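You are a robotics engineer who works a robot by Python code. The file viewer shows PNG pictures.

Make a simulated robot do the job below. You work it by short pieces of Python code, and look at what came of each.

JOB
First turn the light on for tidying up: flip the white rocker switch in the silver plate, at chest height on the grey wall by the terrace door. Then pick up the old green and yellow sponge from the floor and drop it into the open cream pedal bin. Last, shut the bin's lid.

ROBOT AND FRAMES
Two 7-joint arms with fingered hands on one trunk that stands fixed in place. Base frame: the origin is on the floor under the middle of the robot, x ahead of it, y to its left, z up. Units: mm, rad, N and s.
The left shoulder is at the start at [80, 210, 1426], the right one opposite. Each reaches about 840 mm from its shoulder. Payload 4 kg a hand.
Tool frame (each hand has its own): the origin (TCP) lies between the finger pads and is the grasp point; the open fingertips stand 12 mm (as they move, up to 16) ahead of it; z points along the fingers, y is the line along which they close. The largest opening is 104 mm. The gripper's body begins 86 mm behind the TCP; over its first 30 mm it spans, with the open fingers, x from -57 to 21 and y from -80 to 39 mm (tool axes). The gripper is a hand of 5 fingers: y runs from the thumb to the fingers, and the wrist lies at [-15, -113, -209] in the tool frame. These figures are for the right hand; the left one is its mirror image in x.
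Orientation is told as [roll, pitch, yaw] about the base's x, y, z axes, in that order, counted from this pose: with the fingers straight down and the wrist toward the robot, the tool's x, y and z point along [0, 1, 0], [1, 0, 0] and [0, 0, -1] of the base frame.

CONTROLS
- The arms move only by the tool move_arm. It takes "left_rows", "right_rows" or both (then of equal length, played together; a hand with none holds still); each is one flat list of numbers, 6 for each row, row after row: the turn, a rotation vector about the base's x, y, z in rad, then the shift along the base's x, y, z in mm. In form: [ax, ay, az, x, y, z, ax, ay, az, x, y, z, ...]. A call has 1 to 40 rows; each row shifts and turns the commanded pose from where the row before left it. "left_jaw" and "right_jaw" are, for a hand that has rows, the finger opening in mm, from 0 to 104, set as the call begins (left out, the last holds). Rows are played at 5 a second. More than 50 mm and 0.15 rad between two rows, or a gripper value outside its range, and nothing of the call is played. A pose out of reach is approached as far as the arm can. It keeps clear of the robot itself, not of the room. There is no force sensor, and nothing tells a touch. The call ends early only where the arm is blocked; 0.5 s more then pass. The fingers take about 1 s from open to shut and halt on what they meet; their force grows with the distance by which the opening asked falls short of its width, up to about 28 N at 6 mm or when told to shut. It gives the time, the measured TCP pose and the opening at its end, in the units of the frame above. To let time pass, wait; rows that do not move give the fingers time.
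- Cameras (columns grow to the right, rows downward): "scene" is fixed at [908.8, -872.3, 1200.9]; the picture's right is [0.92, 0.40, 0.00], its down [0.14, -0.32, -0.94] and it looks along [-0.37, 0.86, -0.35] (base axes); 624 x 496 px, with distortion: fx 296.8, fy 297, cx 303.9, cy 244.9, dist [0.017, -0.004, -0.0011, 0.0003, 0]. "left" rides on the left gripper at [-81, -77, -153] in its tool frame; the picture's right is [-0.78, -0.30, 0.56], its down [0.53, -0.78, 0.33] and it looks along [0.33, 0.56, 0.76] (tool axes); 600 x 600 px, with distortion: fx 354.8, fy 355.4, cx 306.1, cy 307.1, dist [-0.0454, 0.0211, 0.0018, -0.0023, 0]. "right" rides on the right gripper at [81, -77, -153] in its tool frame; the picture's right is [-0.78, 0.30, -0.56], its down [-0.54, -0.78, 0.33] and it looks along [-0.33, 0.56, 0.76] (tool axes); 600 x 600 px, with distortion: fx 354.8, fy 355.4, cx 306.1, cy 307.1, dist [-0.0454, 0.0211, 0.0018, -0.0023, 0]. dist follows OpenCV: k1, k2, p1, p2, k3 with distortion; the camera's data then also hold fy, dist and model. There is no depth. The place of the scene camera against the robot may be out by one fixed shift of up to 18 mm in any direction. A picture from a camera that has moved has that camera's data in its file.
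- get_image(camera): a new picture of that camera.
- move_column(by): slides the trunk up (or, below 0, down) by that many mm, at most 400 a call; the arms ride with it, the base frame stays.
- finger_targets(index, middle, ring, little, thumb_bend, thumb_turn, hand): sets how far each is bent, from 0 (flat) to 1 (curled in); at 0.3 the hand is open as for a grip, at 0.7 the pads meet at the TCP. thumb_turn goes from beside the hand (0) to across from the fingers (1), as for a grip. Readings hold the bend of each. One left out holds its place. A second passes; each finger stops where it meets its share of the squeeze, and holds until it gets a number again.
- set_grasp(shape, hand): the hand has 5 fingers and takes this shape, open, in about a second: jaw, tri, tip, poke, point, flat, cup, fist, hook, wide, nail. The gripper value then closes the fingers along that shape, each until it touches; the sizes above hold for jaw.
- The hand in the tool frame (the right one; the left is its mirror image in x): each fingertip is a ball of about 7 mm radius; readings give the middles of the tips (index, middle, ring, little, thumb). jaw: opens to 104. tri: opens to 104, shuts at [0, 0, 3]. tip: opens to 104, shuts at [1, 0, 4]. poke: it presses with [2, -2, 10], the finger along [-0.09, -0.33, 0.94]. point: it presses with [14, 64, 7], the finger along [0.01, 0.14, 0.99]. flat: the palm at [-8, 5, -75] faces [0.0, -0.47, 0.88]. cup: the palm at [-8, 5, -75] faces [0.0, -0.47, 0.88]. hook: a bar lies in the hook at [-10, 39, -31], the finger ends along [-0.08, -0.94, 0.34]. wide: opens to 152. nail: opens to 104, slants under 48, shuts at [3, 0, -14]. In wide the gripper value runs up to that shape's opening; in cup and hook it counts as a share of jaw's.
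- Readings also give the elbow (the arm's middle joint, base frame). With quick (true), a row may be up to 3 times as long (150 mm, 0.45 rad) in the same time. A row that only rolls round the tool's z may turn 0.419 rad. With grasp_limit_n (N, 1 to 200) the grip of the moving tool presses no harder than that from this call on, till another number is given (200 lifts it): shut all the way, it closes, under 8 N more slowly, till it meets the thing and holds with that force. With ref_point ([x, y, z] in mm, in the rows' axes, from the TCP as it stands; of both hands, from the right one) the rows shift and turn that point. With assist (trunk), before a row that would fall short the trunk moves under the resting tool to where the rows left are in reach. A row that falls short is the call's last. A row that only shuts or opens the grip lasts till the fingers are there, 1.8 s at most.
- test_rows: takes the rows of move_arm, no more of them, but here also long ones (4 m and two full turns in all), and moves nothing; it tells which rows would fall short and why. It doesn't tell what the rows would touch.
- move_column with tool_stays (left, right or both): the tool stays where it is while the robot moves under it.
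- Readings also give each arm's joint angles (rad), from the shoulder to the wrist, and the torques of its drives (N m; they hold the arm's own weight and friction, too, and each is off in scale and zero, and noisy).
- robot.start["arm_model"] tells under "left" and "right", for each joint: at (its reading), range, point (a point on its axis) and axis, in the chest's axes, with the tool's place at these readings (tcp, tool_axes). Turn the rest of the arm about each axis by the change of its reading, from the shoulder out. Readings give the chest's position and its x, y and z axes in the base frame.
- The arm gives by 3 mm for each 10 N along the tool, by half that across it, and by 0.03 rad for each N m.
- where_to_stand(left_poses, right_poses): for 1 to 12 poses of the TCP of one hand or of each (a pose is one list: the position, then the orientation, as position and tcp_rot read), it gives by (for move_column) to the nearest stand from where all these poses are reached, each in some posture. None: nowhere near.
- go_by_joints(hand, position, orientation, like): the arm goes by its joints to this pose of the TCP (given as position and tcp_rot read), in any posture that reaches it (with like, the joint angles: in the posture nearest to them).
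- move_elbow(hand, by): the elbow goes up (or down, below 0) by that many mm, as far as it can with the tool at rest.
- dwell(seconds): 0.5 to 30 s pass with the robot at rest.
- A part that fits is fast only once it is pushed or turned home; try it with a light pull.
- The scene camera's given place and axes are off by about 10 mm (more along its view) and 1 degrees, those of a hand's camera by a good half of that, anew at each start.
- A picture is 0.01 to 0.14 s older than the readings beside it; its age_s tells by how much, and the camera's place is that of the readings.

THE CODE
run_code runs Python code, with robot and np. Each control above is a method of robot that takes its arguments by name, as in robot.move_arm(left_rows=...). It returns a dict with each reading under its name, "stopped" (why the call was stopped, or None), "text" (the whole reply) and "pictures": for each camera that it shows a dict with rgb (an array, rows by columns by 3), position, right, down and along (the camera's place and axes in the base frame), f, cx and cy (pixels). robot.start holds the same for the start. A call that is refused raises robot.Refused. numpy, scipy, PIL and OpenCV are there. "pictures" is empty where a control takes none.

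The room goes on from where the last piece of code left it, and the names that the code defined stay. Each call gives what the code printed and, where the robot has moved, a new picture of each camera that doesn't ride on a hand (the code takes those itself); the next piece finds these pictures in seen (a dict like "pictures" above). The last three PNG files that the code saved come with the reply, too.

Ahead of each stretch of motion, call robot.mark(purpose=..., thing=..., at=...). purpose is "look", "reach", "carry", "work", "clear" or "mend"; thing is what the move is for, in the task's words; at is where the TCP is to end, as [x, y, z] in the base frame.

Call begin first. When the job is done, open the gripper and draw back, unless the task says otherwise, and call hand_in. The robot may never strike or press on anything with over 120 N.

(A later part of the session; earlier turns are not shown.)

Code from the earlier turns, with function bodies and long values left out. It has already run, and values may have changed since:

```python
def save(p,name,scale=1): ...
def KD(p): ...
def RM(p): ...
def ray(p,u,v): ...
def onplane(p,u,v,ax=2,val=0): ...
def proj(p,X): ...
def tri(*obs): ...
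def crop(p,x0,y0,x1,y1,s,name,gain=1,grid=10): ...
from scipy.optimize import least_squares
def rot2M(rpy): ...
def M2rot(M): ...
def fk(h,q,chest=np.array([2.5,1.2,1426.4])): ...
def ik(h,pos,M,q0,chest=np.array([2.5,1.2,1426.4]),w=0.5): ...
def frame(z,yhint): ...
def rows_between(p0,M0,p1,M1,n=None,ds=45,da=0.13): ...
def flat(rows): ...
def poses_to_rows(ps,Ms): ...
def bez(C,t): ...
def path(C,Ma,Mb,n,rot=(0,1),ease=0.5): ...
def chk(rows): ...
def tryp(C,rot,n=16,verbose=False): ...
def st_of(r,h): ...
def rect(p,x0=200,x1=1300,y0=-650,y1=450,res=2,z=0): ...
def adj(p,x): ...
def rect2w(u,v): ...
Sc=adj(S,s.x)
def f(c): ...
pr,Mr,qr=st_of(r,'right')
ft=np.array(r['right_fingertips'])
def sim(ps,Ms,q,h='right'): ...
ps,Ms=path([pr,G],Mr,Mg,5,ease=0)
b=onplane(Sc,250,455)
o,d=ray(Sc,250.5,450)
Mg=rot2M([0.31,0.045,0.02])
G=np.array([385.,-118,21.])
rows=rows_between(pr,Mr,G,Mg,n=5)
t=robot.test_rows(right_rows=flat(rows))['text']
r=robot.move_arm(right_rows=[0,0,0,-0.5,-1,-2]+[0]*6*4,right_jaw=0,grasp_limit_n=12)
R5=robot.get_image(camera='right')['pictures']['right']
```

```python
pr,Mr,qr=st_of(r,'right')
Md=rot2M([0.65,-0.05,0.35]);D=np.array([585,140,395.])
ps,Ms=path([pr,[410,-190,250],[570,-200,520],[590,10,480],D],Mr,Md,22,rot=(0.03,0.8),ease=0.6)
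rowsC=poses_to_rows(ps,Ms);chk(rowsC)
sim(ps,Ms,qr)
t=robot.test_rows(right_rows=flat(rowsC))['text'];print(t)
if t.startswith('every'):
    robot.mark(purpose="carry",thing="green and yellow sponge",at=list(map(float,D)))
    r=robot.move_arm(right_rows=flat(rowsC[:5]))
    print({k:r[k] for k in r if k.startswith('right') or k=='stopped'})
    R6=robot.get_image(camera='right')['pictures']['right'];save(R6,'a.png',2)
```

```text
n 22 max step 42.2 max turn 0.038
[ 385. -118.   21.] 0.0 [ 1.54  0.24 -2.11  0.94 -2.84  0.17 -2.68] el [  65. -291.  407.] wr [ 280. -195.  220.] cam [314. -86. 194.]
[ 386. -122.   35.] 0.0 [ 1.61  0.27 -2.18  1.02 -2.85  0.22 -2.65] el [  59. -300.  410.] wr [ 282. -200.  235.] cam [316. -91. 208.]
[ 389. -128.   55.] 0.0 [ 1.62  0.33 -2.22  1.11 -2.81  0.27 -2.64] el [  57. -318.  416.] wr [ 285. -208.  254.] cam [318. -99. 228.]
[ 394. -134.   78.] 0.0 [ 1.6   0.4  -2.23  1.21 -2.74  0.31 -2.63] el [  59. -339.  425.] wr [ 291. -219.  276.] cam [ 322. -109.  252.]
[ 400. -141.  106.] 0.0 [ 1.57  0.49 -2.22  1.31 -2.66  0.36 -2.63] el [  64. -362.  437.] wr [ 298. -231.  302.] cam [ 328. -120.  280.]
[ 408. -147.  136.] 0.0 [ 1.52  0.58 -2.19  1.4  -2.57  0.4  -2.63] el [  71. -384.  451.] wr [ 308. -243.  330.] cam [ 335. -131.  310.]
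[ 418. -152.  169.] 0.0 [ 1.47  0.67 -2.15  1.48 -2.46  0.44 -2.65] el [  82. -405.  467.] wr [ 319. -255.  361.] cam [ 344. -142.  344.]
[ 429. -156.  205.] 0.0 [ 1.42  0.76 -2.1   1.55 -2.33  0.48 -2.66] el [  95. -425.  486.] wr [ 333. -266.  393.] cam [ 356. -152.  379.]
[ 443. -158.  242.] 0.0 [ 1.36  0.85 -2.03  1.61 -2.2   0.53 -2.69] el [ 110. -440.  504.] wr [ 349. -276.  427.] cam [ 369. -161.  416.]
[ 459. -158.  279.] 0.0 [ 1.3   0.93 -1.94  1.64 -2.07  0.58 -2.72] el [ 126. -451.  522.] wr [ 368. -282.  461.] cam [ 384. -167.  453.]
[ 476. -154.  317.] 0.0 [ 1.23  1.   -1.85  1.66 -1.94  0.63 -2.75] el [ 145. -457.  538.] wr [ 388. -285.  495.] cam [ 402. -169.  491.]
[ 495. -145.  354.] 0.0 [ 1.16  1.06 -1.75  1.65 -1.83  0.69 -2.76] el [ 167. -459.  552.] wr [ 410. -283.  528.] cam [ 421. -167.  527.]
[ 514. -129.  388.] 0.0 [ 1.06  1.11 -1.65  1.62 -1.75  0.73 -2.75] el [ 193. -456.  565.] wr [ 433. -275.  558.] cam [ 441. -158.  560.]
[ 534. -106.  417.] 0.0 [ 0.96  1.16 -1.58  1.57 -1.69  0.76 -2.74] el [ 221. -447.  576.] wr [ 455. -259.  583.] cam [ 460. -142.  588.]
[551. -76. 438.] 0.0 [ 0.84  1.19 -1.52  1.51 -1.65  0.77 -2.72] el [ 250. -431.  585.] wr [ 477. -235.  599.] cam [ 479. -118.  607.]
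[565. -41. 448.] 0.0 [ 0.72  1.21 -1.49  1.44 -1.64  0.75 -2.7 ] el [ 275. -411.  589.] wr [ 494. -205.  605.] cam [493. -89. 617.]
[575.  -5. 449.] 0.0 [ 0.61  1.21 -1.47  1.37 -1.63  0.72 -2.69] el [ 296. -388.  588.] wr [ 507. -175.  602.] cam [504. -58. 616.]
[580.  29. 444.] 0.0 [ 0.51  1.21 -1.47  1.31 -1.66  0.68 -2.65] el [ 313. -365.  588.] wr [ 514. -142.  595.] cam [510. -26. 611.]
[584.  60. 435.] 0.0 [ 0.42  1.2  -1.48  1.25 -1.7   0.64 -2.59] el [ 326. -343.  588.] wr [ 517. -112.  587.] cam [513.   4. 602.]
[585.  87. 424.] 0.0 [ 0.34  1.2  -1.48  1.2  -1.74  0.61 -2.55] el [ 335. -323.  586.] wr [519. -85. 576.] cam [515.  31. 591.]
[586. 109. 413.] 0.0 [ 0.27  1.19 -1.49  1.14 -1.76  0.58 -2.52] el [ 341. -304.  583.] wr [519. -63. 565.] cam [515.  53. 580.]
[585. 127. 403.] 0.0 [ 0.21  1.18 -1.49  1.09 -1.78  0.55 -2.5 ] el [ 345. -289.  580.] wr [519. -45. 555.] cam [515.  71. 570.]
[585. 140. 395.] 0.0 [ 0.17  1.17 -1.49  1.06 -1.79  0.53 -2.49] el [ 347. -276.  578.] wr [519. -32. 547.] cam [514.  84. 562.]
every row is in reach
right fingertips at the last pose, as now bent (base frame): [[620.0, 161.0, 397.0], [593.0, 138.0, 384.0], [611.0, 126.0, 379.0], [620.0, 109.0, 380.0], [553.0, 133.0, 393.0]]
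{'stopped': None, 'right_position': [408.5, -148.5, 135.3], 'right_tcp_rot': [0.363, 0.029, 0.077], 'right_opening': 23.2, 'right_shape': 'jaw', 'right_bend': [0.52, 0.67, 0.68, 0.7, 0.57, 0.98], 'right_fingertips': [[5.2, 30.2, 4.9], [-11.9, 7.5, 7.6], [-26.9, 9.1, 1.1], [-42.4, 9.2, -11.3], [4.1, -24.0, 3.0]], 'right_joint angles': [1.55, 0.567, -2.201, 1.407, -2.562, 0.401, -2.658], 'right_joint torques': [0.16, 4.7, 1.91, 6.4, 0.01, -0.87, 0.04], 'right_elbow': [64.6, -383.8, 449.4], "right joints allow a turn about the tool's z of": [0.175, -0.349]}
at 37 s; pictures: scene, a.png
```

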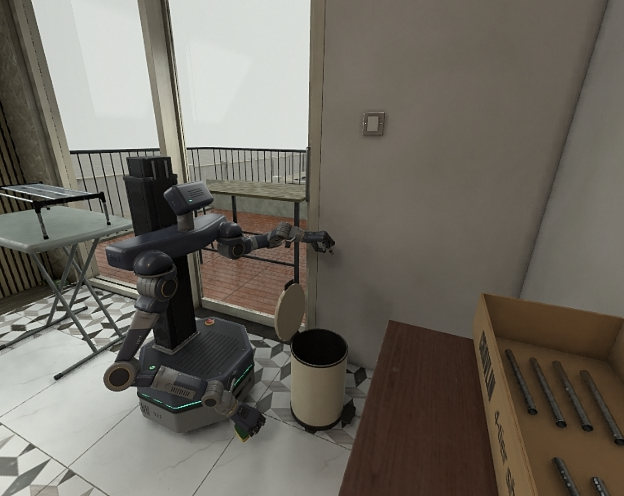

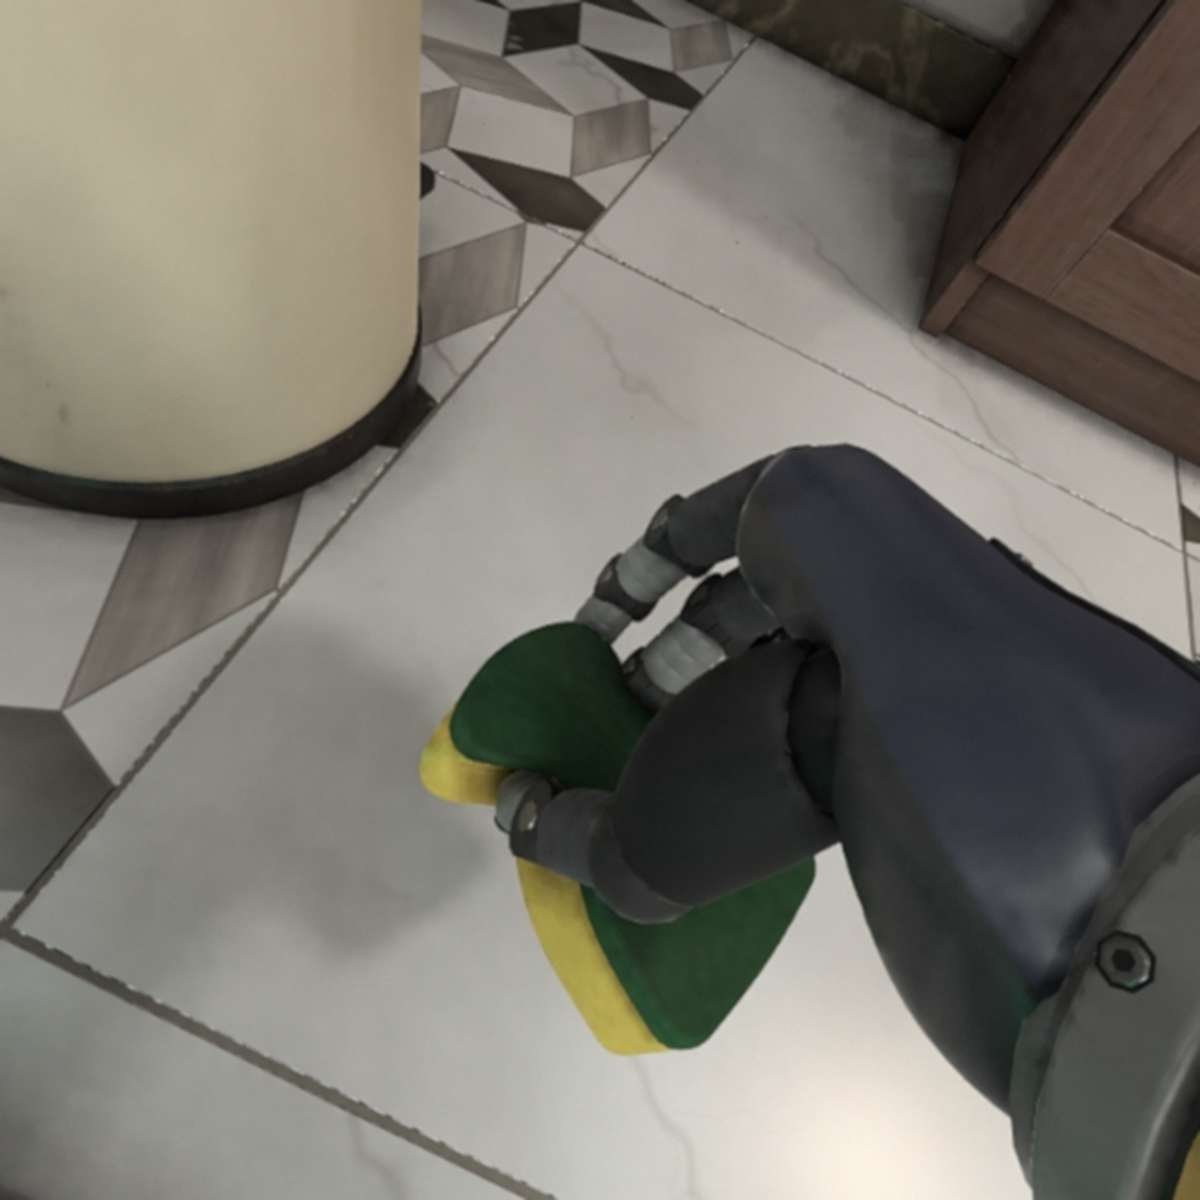

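```python
g=robot.get_image(camera='right');R7=g['pictures']['right']
print(g['text'])
crop(R7,180,240,440,550,3,'a.png',1.3,20)
crop(robot.get_image(camera='scene')['pictures']['scene'],200,380,300,470,8,'b.png',1.5)
```

```text
taken
at 37 s; pictures: a.png, b.png
```

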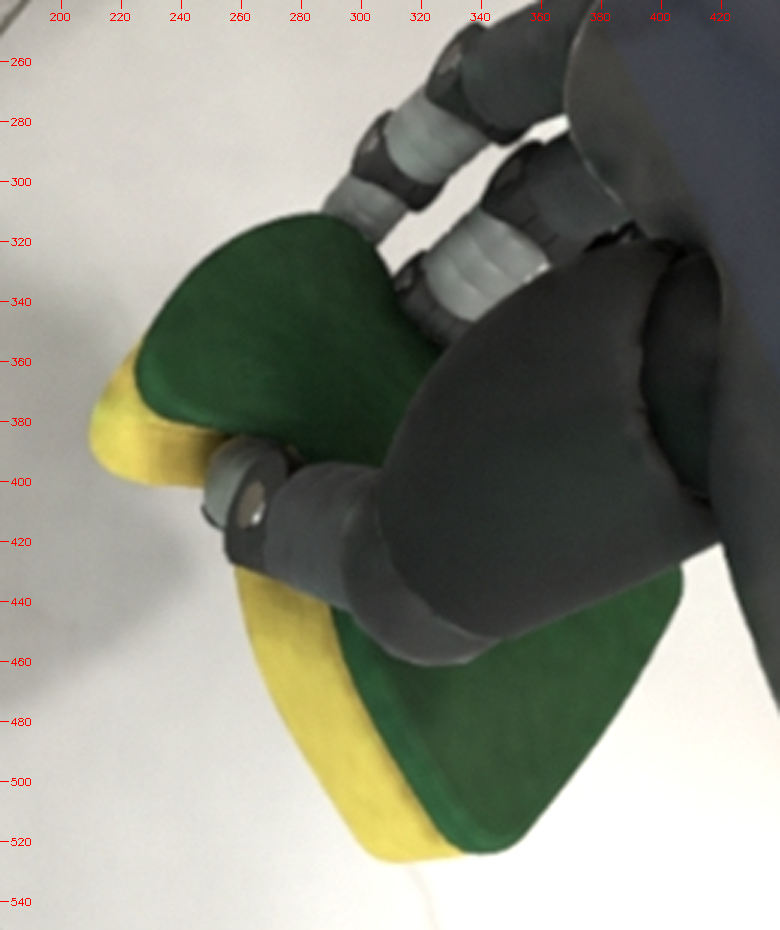

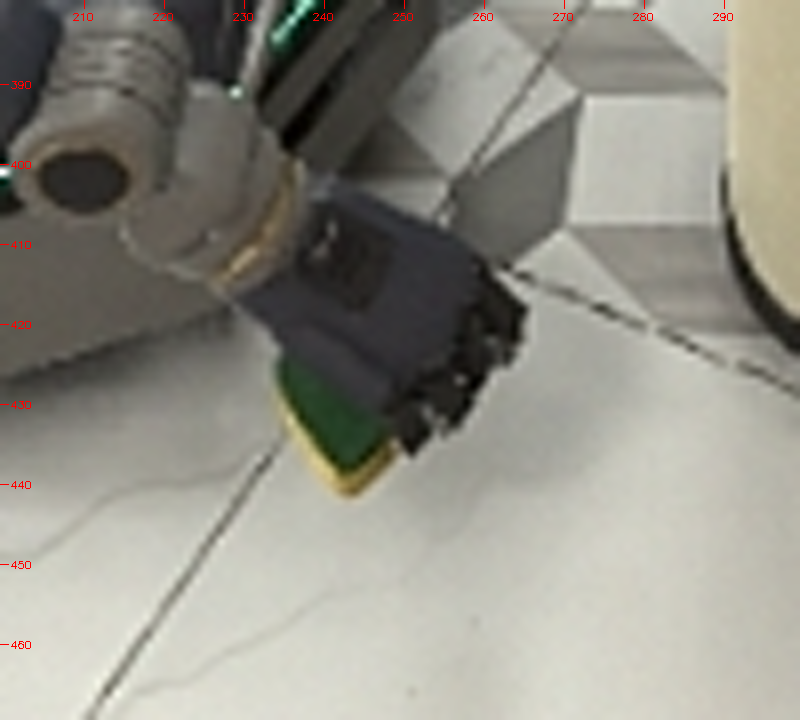

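```python
rows=[list(x) for x in rowsC[5:]]
for x in rows[-5:]: x[4]+=2
robot.mark(purpose="carry",thing="green and yellow sponge",at=[585,150,395])
r=robot.move_arm(right_rows=flat(rows))
print({k:r[k] for k in r if k.startswith('right') or k=='stopped'})
R8=robot.get_image(camera='right')['pictures']['right'];save(R8,'a.png',2)
S4=robot.get_image(camera='scene')['pictures']['scene'];crop(S4,220,240,380,440,5,'b.png',1.4)
```

```text
{'stopped': None, 'right_position': [584.9, 150.5, 396.9], 'right_tcp_rot': [0.648, -0.049, 0.345], 'right_opening': 23.1, 'right_shape': 'jaw', 'right_bend': [0.52, 0.67, 0.68, 0.7, 0.57, 0.98], 'right_fingertips': [[5.2, 30.2, 4.9], [-11.9, 7.5, 7.6], [-26.9, 9.1, 1.1], [-42.4, 9.2, -11.3], [6.7, -23.2, 2.3]], 'right_joint angles': [0.147, 1.225, -1.576, 1.056, -1.768, 0.482, -2.414], 'right_joint torques': [0.18, 15.19, 4.21, 3.05, -0.07, -0.92, 0.03], 'right_elbow': [354.6, -270.9, 596.8], "right joints allow a turn about the tool's z of": [1.571, 0.0]}
at 42 s; pictures: scene, a.png, b.png
```

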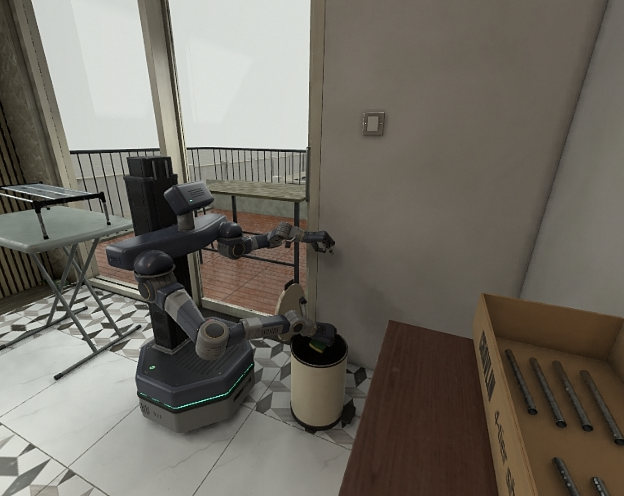

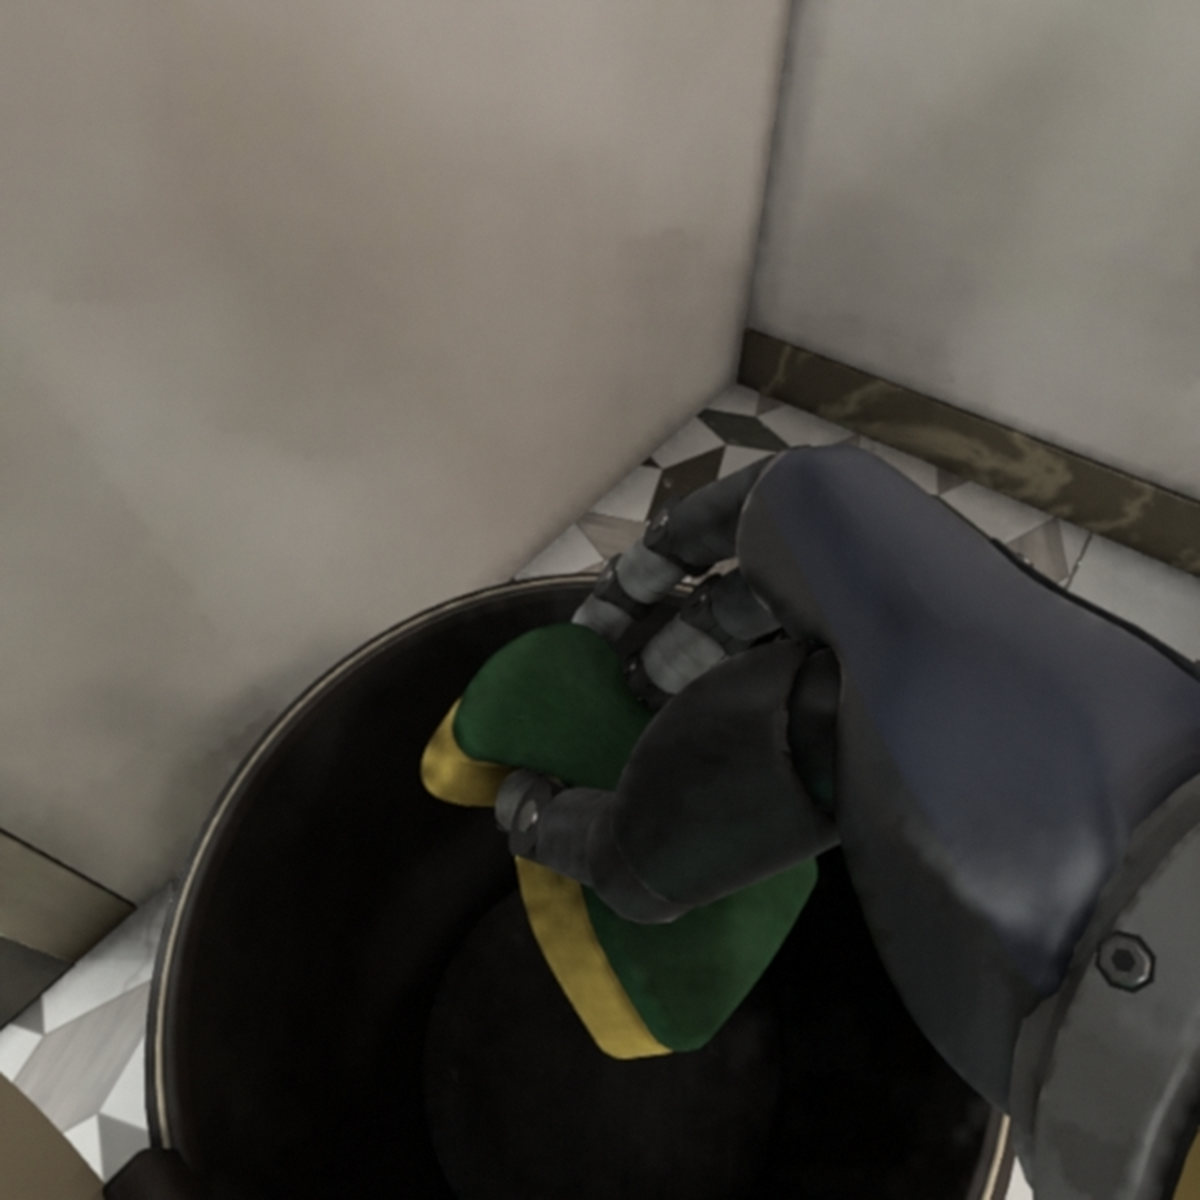

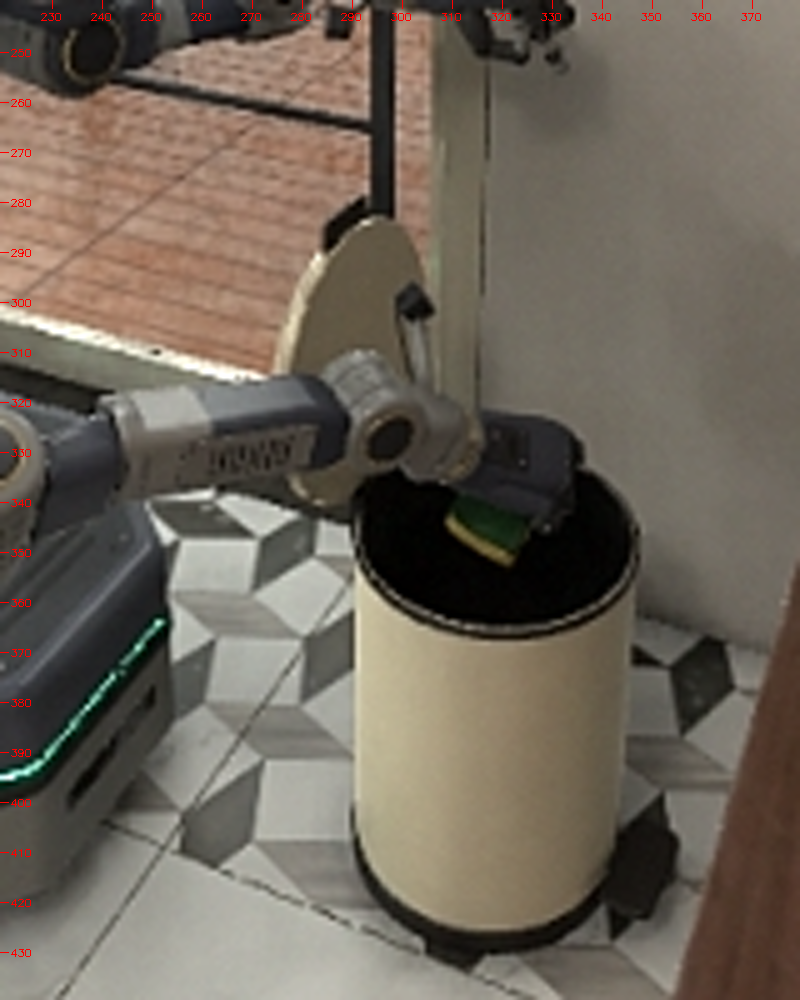

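```python
robot.mark(purpose="clear",thing="green and yellow sponge",at=[585,150,395])
r=robot.move_arm(right_rows=[0]*6,right_jaw=100)
print({k:r[k] for k in r if k.startswith('right') or k=='stopped'})
R9=robot.get_image(camera='right')['pictures']['right'];crop(R9,0,200,600,600,2,'a.png',1.8,50)
```

```text
{'stopped': None, 'right_position': [585.0, 150.4, 396.8], 'right_tcp_rot': [0.648, -0.049, 0.345], 'right_opening': 99.4, 'right_shape': 'jaw', 'right_bend': [0.32, 0.32, 0.31, 0.32, 0.31, 0.97], 'right_fingertips': [[6.0, 57.6, 3.4], [-10.9, 56.9, 4.0], [-26.8, 58.1, 0.6], [-42.5, 56.0, -18.2], [-0.3, -58.0, 1.8]], 'right_joint angles': [0.147, 1.225, -1.576, 1.054, -1.768, 0.482, -2.414], 'right_joint torques': [-0.01, 14.88, 4.33, 2.9, -0.03, -0.99, 0.0], 'right_elbow': [354.6, -270.9, 596.8], "right joints allow a turn about the tool's z of": [1.571, 0.0]}
at 43 s; pictures: scene, a.png
```

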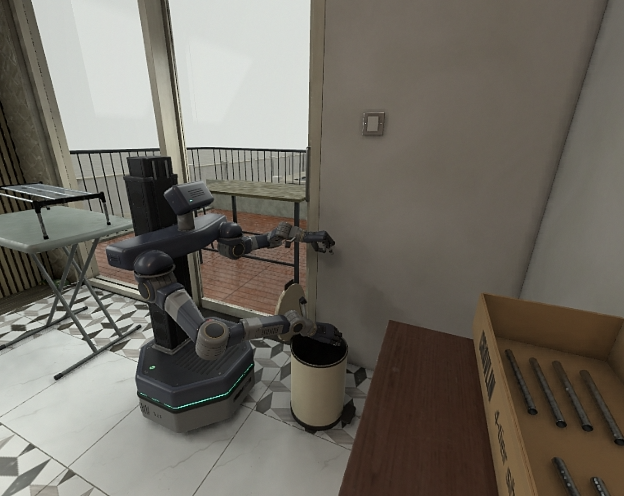

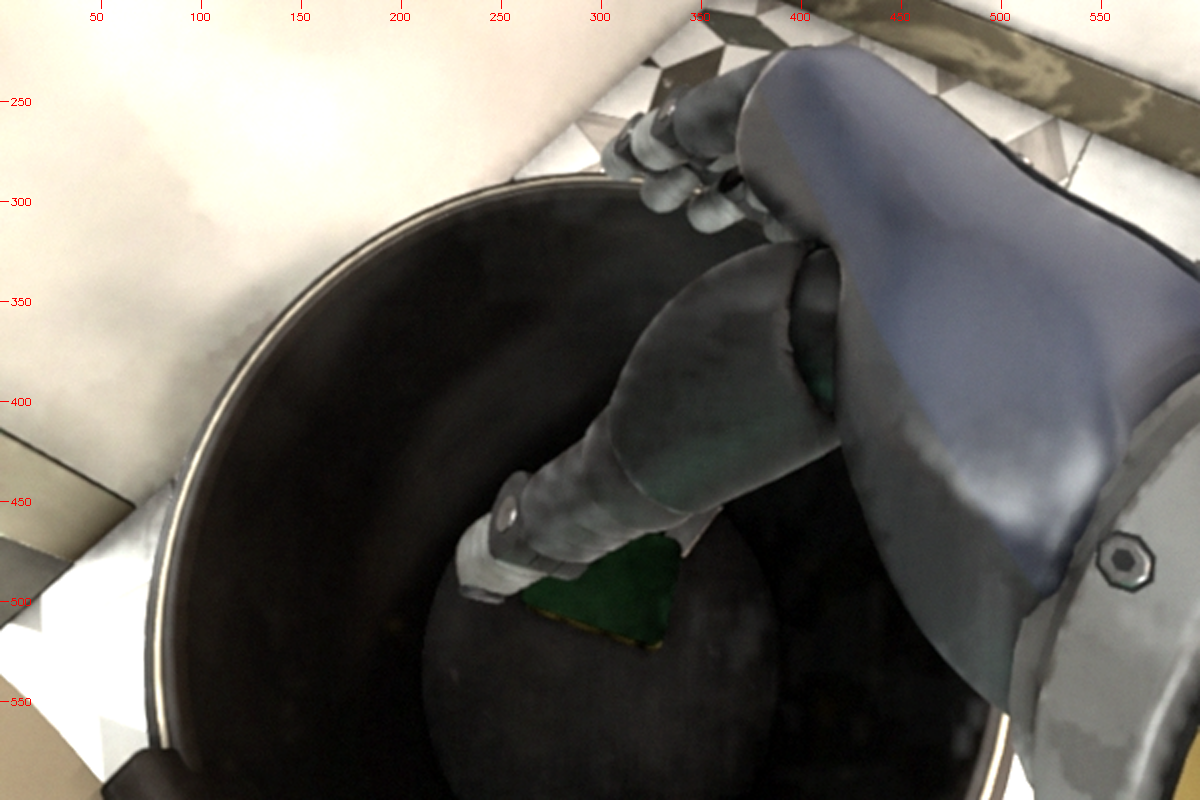

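```python
pr,Mr,qr=st_of(r,'right')
print('hinge',onplane(R9,65,590,2,350),onplane(R9,82,573,2,355))
rimR9=[(73,545),(87,440),(140,350),(215,300),(290,286),(505,557)]
Q=np.array([onplane(R9,u,v,2,345) for u,v in rimR9]);print(least_squares(lambda c:np.hypot(Q[:,0]-c[0],Q[:,1]-c[1])-c[2],[570,150,120]).x)
# conservative lid: disc radius 132 about (425,148,478), leaning back 0.12, half thickness 14, plus tab
nl=np.array([np.cos(.12),0,np.sin(.12)]);Cl=np.array([424,148,478.])
def dlid(X):
    d=X-Cl;a=d@nl;rr=np.linalg.norm(d-np.outer(a,nl),axis=1)
    d1=np.hypot(np.maximum(np.abs(a)-14,0),np.maximum(rr-132,0))
    d2=np.linalg.norm(np.maximum(np.abs(X-[412,148,612])-[14,32,15],0),axis=1)
    return np.minimum(d1,d2)
def handpts(op):
    h=op/2+14
    return np.array([[x,y,z] for x in(-35,12) for y,z in((h,10),(-h,10))]+[[x,y,z] for x in(-58,22) for y,z in((max(41,h+8),-35),(41,-85),(-68,-120),(-20,-130))]+[[0,-68,-50],[81,-77,-153],[100,-95,-170],[100,-60,-140]],float)
Mb=rot2M([0.55,-0.25,0.1]);B=np.array([362,125,552.])
ps,Ms=path([pr,[590,40,490],[540,-140,560],[320,-130,570],[335,60,556],B],Mr,Mb,18,rot=(0.15,0.85),ease=0.4)
rowsB=poses_to_rows(ps,Ms);chk(rowsB);sim(ps,Ms,qr)
print([int(dlid(handpts(100 if i<5 else 0)@M.T+p).min()) for i,(p,M) in enumerate(zip(ps,Ms))])
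H=np.array([440,352.])
def arcpt(th,rad=215): return np.array([H[0]+rad*np.sin(th),135,H[1]+rad*np.cos(th)])
pa=[B]+[arcpt(th) for th in np.arange(-0.25,1.5,0.13)]
rowsP=poses_to_rows(pa,[Mb]*len(pa))
print(robot.test_rows(right_rows=flat(rowsB+rowsP))['text'])
```

```text
hinge [445.821 187.838 350.   ] [455.684 185.174 355.   ]
[568.049 148.453 125.735]
n 18 max step 36.9 max turn 0.032
[585. 150. 397.] 0.0 [ 0.14  1.22 -1.57  1.04 -1.76  0.48 -2.43] el [ 355. -269.  594.] wr [518. -21. 549.] cam [514.  95. 564.]
[585. 134. 410.] 0.0 [ 0.19  1.24 -1.57  1.09 -1.74  0.51 -2.43] el [ 353. -285.  599.] wr [518. -37. 562.] cam [514.  79. 577.]
[584. 115. 424.] 0.0 [ 0.26  1.26 -1.56  1.16 -1.73  0.54 -2.44] el [ 349. -304.  605.] wr [517. -56. 576.] cam [513.  60. 591.]
[581.  93. 440.] 0.0 [ 0.34  1.28 -1.56  1.23 -1.71  0.58 -2.46] el [ 343. -325.  611.] wr [514. -79. 591.] cam [511.  38. 606.]
[576.  68. 456.] 0.0 [ 0.43  1.31 -1.56  1.32 -1.72  0.6  -2.43] el [ 334. -349.  618.] wr [ 505. -102.  607.] cam [503.  14. 622.]
[567.  41. 472.] 0.0 [ 0.53  1.33 -1.57  1.43 -1.76  0.62 -2.37] el [ 320. -375.  626.] wr [ 490. -126.  623.] cam [490. -10. 637.]
[554.  14. 488.] 0.0 [ 0.64  1.36 -1.57  1.55 -1.8   0.64 -2.32] el [ 303. -401.  633.] wr [ 470. -151.  639.] cam [472. -35. 652.]
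[536. -12. 504.] 0.0 [ 0.75  1.38 -1.56  1.68 -1.83  0.66 -2.27] el [ 281. -426.  640.] wr [ 445. -174.  654.] cam [450. -58. 667.]
[512. -35. 520.] 0.0 [ 0.87  1.4  -1.55  1.82 -1.88  0.69 -2.2 ] el [ 255. -449.  645.] wr [ 415. -195.  668.] cam [422. -79. 680.]
[483. -53. 533.] 0.0 [ 0.98  1.41 -1.53  1.96 -1.93  0.72 -2.13] el [ 228. -467.  649.] wr [ 378. -209.  680.] cam [388. -93. 692.]
[449. -60. 545.] 0.0 [ 1.07  1.41 -1.51  2.12 -2.02  0.77 -2.02] el [ 204. -479.  648.] wr [ 337. -213.  690.] cam [349. -97. 702.]
[414. -54. 553.] 0.0 [ 1.09  1.39 -1.49  2.27 -2.14  0.87 -1.86] el [ 197. -482.  641.] wr [ 296. -203.  696.] cam [311. -88. 708.]
[385. -34. 557.] 0.0 [ 1.01  1.36 -1.47  2.39 -2.31  1.01 -1.67] el [ 217. -470.  632.] wr [ 260. -180.  699.] cam [278. -64. 710.]
[365.  -6. 558.] 0.0 [ 0.83  1.34 -1.48  2.44 -2.48  1.2  -1.48] el [ 261. -439.  626.] wr [ 235. -148.  698.] cam [255. -33. 709.]
[354.  25. 558.] 0.0 [ 0.6   1.34 -1.49  2.44 -2.6   1.37 -1.33] el [ 307. -393.  626.] wr [ 218. -114.  696.] cam [241.   0. 707.]
[351.  54. 556.] 0.0 [ 0.42  1.34 -1.5   2.38 -2.67  1.49 -1.24] el [ 337. -347.  627.] wr [211. -82. 693.] cam [235.  32. 705.]
[351.  82. 555.] 0.0 [ 0.29  1.35 -1.5   2.31 -2.7   1.53 -1.21] el [ 353. -313.  628.] wr [212. -55. 692.] cam [236.  59. 703.]
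[356. 106. 553.] 0.0 [ 0.2   1.35 -1.49  2.24 -2.71  1.54 -1.19] el [ 361. -287.  629.] wr [217. -31. 690.] cam [240.  83. 702.]
[362. 125. 552.] 0.0 [ 0.13  1.35 -1.49  2.17 -2.72  1.53 -1.19] el [ 366. -270.  630.] wr [223. -12. 689.] cam [246. 102. 700.]
[69, 70, 73, 72, 68, 78, 81, 84, 74, 70, 72, 66, 52, 37, 33, 29, 19, 5, 0]
every row is in reach
right fingertips at the last pose, as now bent (base frame): [[707.0, 147.0, 393.0], [711.0, 134.0, 384.0], [715.0, 118.0, 379.0], [713.0, 95.0, 385.0], [597.0, 130.0, 362.0]]
at 43 s; pictures: scene
```

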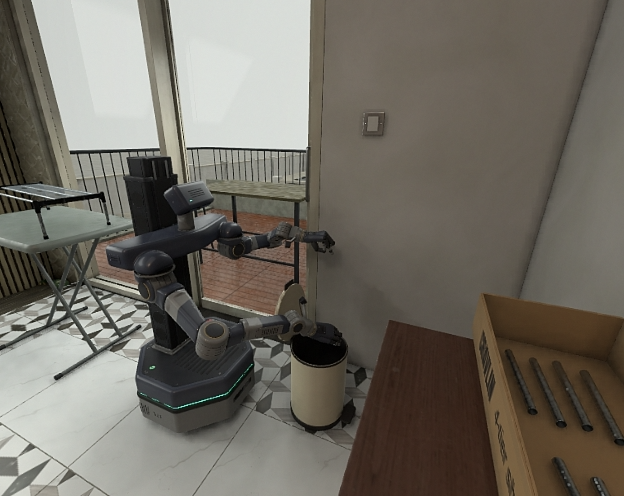

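```python
Mb=rot2M([0.55,-0.32,0.1]);B=np.array([352,125,552.])
ps,Ms=path([pr,[590,40,490],[540,-140,560],[320,-130,570],[332,60,556],B],Mr,Mb,18,rot=(0.15,0.85),ease=0.4)
rowsB=poses_to_rows(ps,Ms);chk(rowsB)
print([int(dlid(handpts(100 if i<5 else 0)@M.T+p).min()) for i,(p,M) in enumerate(zip(ps,Ms))])
t=robot.test_rows(right_rows=flat(rowsB))['text'];print(t)
if t.startswith('every'):
    robot.mark(purpose="reach",thing="bin's lid",at=list(map(float,B)))
    r=robot.move_arm(right_rows=flat(rowsB),right_jaw=8)
    print({k:r[k] for k in r if k.startswith('right') or k=='stopped'})
    R10=robot.get_image(camera='right')['pictures']['right'];save(R10,'a.png',2)
    S5=robot.get_image(camera='scene')['pictures']['scene'];crop(S5,200,220,380,440,5,'b.png',1.4)
```

```text
n 18 max step 37.1 max turn 0.037
[69, 70, 73, 72, 68, 77, 80, 84, 74, 70, 72, 66, 52, 39, 37, 33, 29, 10, 1]
every row is in reach
right fingertips at the last pose, as now bent (base frame): [[405.0, 137.0, 569.0], [409.0, 124.0, 560.0], [413.0, 108.0, 555.0], [412.0, 85.0, 561.0], [297.0, 120.0, 531.0]]
{'stopped': None, 'right_position': [353.4, 124.5, 551.1], 'right_tcp_rot': [0.549, -0.319, 0.105], 'right_opening': 5.6, 'right_shape': 'jaw', 'right_bend': [0.67, 0.67, 0.67, 0.67, 0.68, 1.0], 'right_fingertips': [[5.6, 10.9, 4.1], [-11.0, 10.7, 4.1], [-26.7, 12.0, 0.0], [-43.0, 13.9, -11.9], [0.1, -12.3, 3.6]], 'right_joint angles': [0.106, 1.403, -1.578, 2.215, -2.803, 1.562, -1.093], 'right_joint torques': [0.33, 9.2, 3.75, 1.99, -1.49, -0.31, -0.04], 'right_elbow': [370.9, -260.4, 646.5], "right joints allow a turn about the tool's z of": [5.236, -0.175]}
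at 47 s; pictures: scene, a.png, b.png
```

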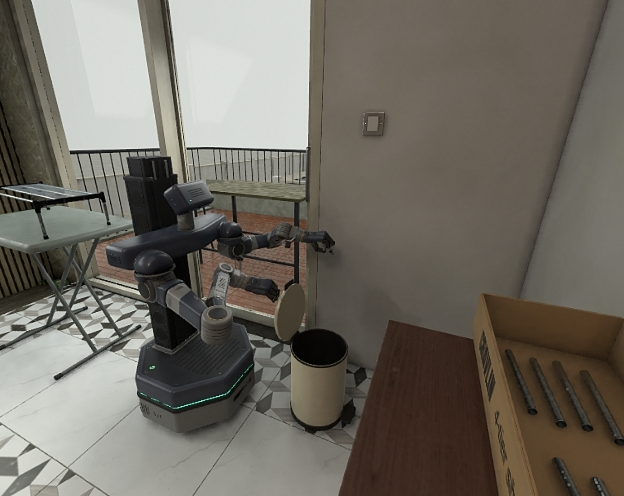

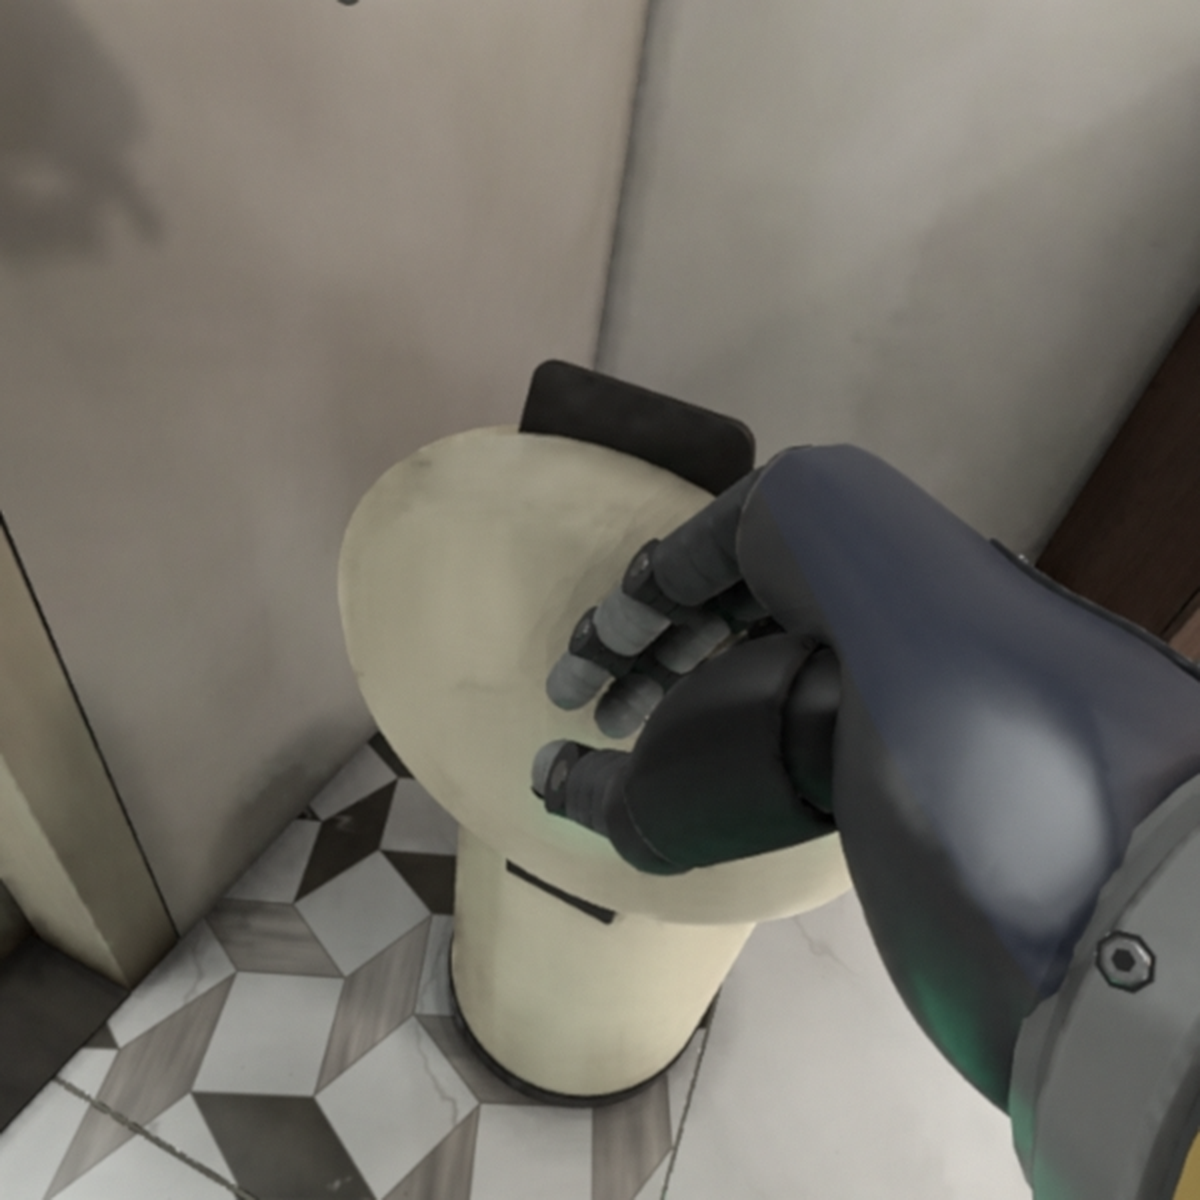

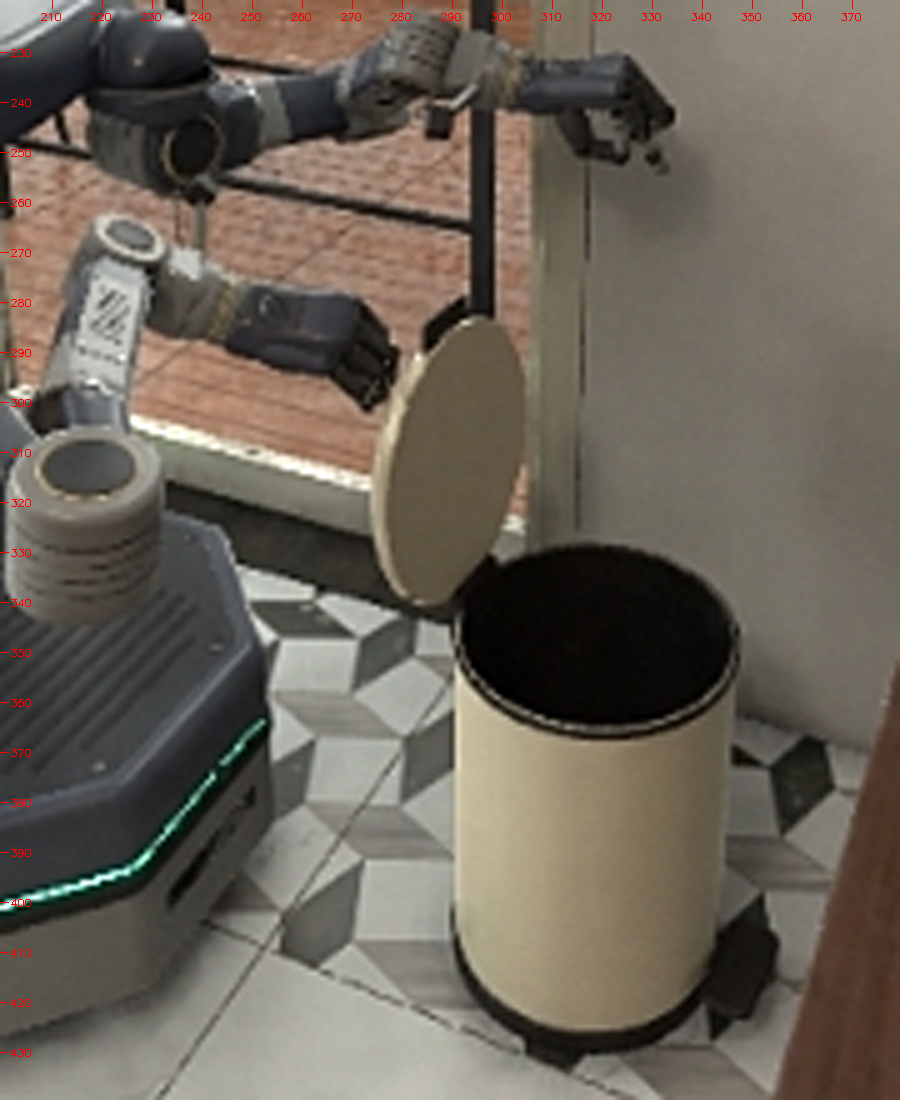

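```python
pr,Mr,qr=st_of(r,'right')
E=np.array([480,140,548.])
ps,Ms=path([pr,[420,142,562],E],Mr,Mr,9,ease=0.0)
rows=poses_to_rows(ps,Ms);chk(rows)
t=robot.test_rows(right_rows=flat(rows))['text'];print(t.split('\n')[0])
if t.startswith('every'):
    robot.mark(purpose="work",thing="bin's lid",at=list(map(float,E)))
    r=robot.move_arm(right_rows=flat(rows))
    print({k:r[k] for k in r if k.startswith('right') or k=='stopped'})
    R11=robot.get_image(camera='right')['pictures']['right'];save(R11,'a.png',2)
    S6=robot.get_image(camera='scene')['pictures']['scene'];crop(S6,200,220,380,440,5,'b.png',1.4)
```

```text
n 9 max step 14.3 max turn 0.0
every row is in reach
{'stopped': None, 'right_position': [479.0, 140.6, 547.6], 'right_tcp_rot': [0.549, -0.319, 0.107], 'right_opening': 6.0, 'right_shape': 'jaw', 'right_bend': [0.67, 0.67, 0.66, 0.67, 0.68, 1.0], 'right_fingertips': [[5.6, 10.9, 4.1], [-11.0, 10.7, 4.1], [-26.7, 12.0, 0.0], [-43.0, 13.9, -11.9], [0.1, -12.3, 3.6]], 'right_joint angles': [0.229, 1.433, -1.555, 1.854, -2.707, 1.122, -1.3], 'right_joint torques': [-0.58, 12.06, 4.56, 1.72, -1.3, -0.33, 0.03], 'right_elbow': [366.2, -294.5, 654.5], "right joints allow a turn about the tool's z of": [5.585, -2.269]}
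at 50 s; pictures: scene, a.png, b.png
```

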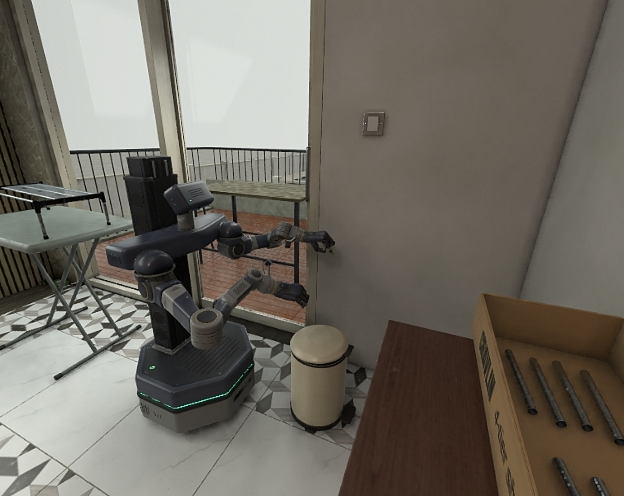

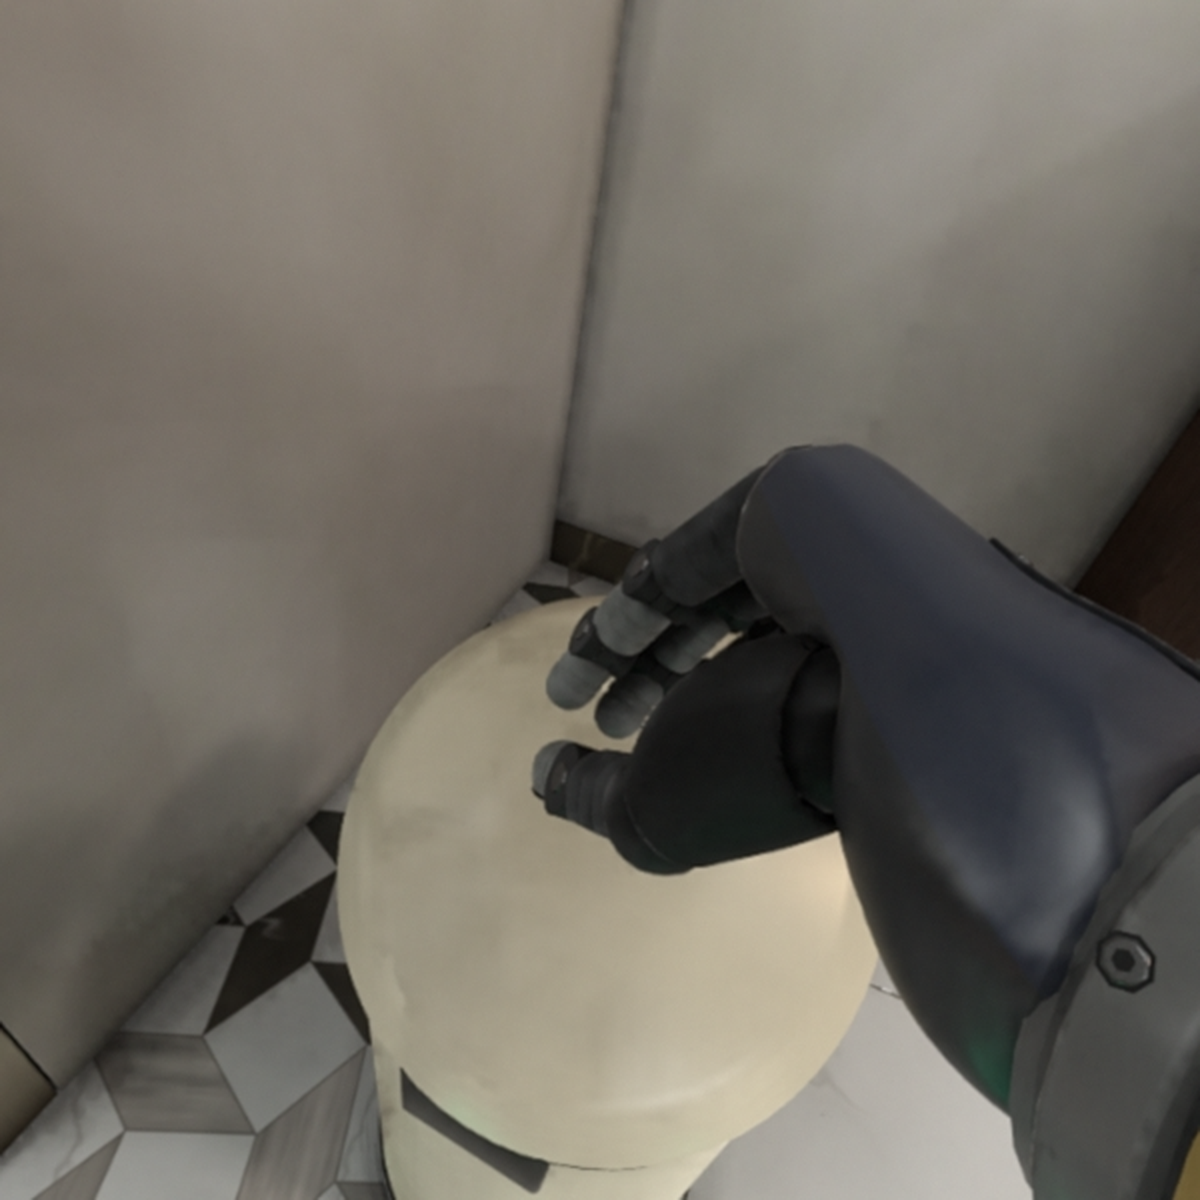

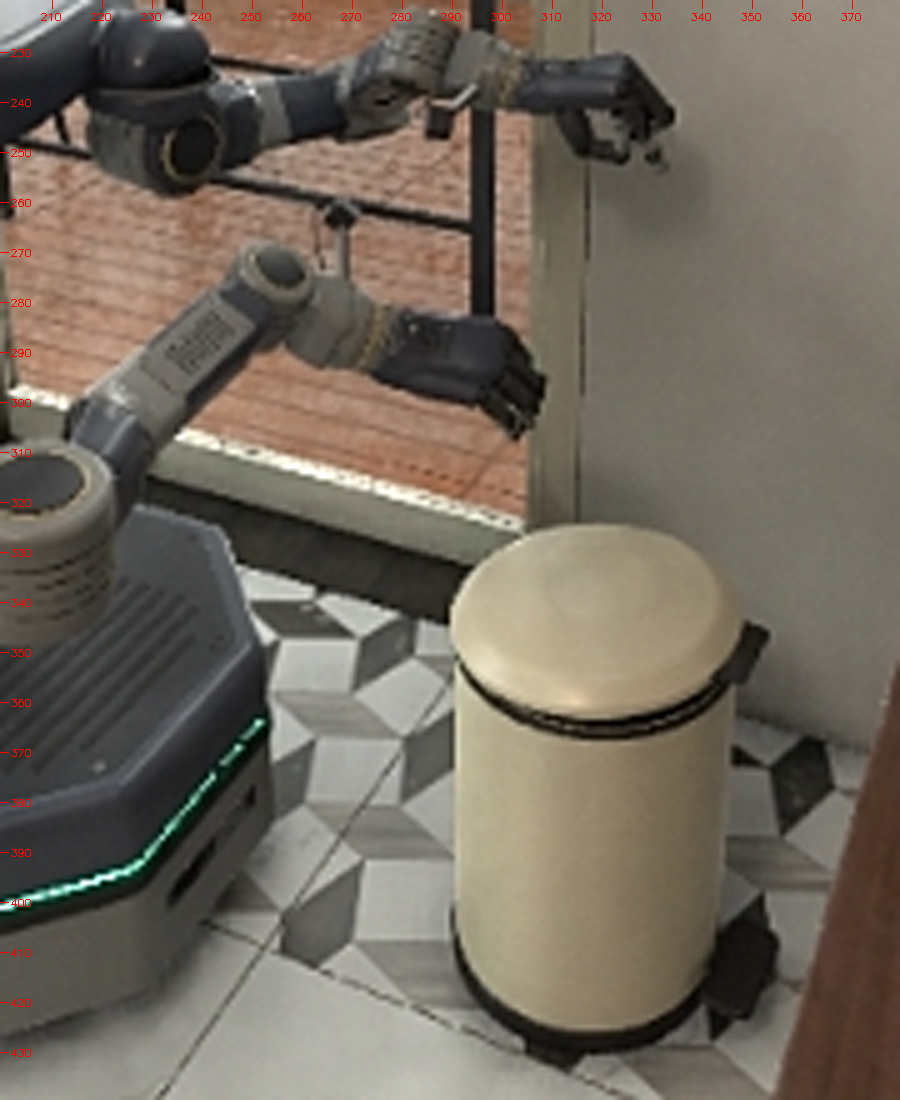

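```python
def avg(n=6):
    ps_=[robot.get_image(camera='scene')['pictures']['scene'] for i in range(n)]
    q=dict(ps_[-1]);q['rgb']=np.mean([p['rgb'] for p in ps_],0).astype(np.uint8);return q
S7=avg()
crop(S7,280,315,365,380,12,'a.png',1.6,5)
crop(S5,280,315,365,380,12,'b.png',1.6,5)
R12=robot.get_image(camera='right')['pictures']['right'];crop(R12,150,280,460,600,3,'c.png',1.2,20)
```

```text
at 50 s; pictures: a.png, b.png, c.png
```

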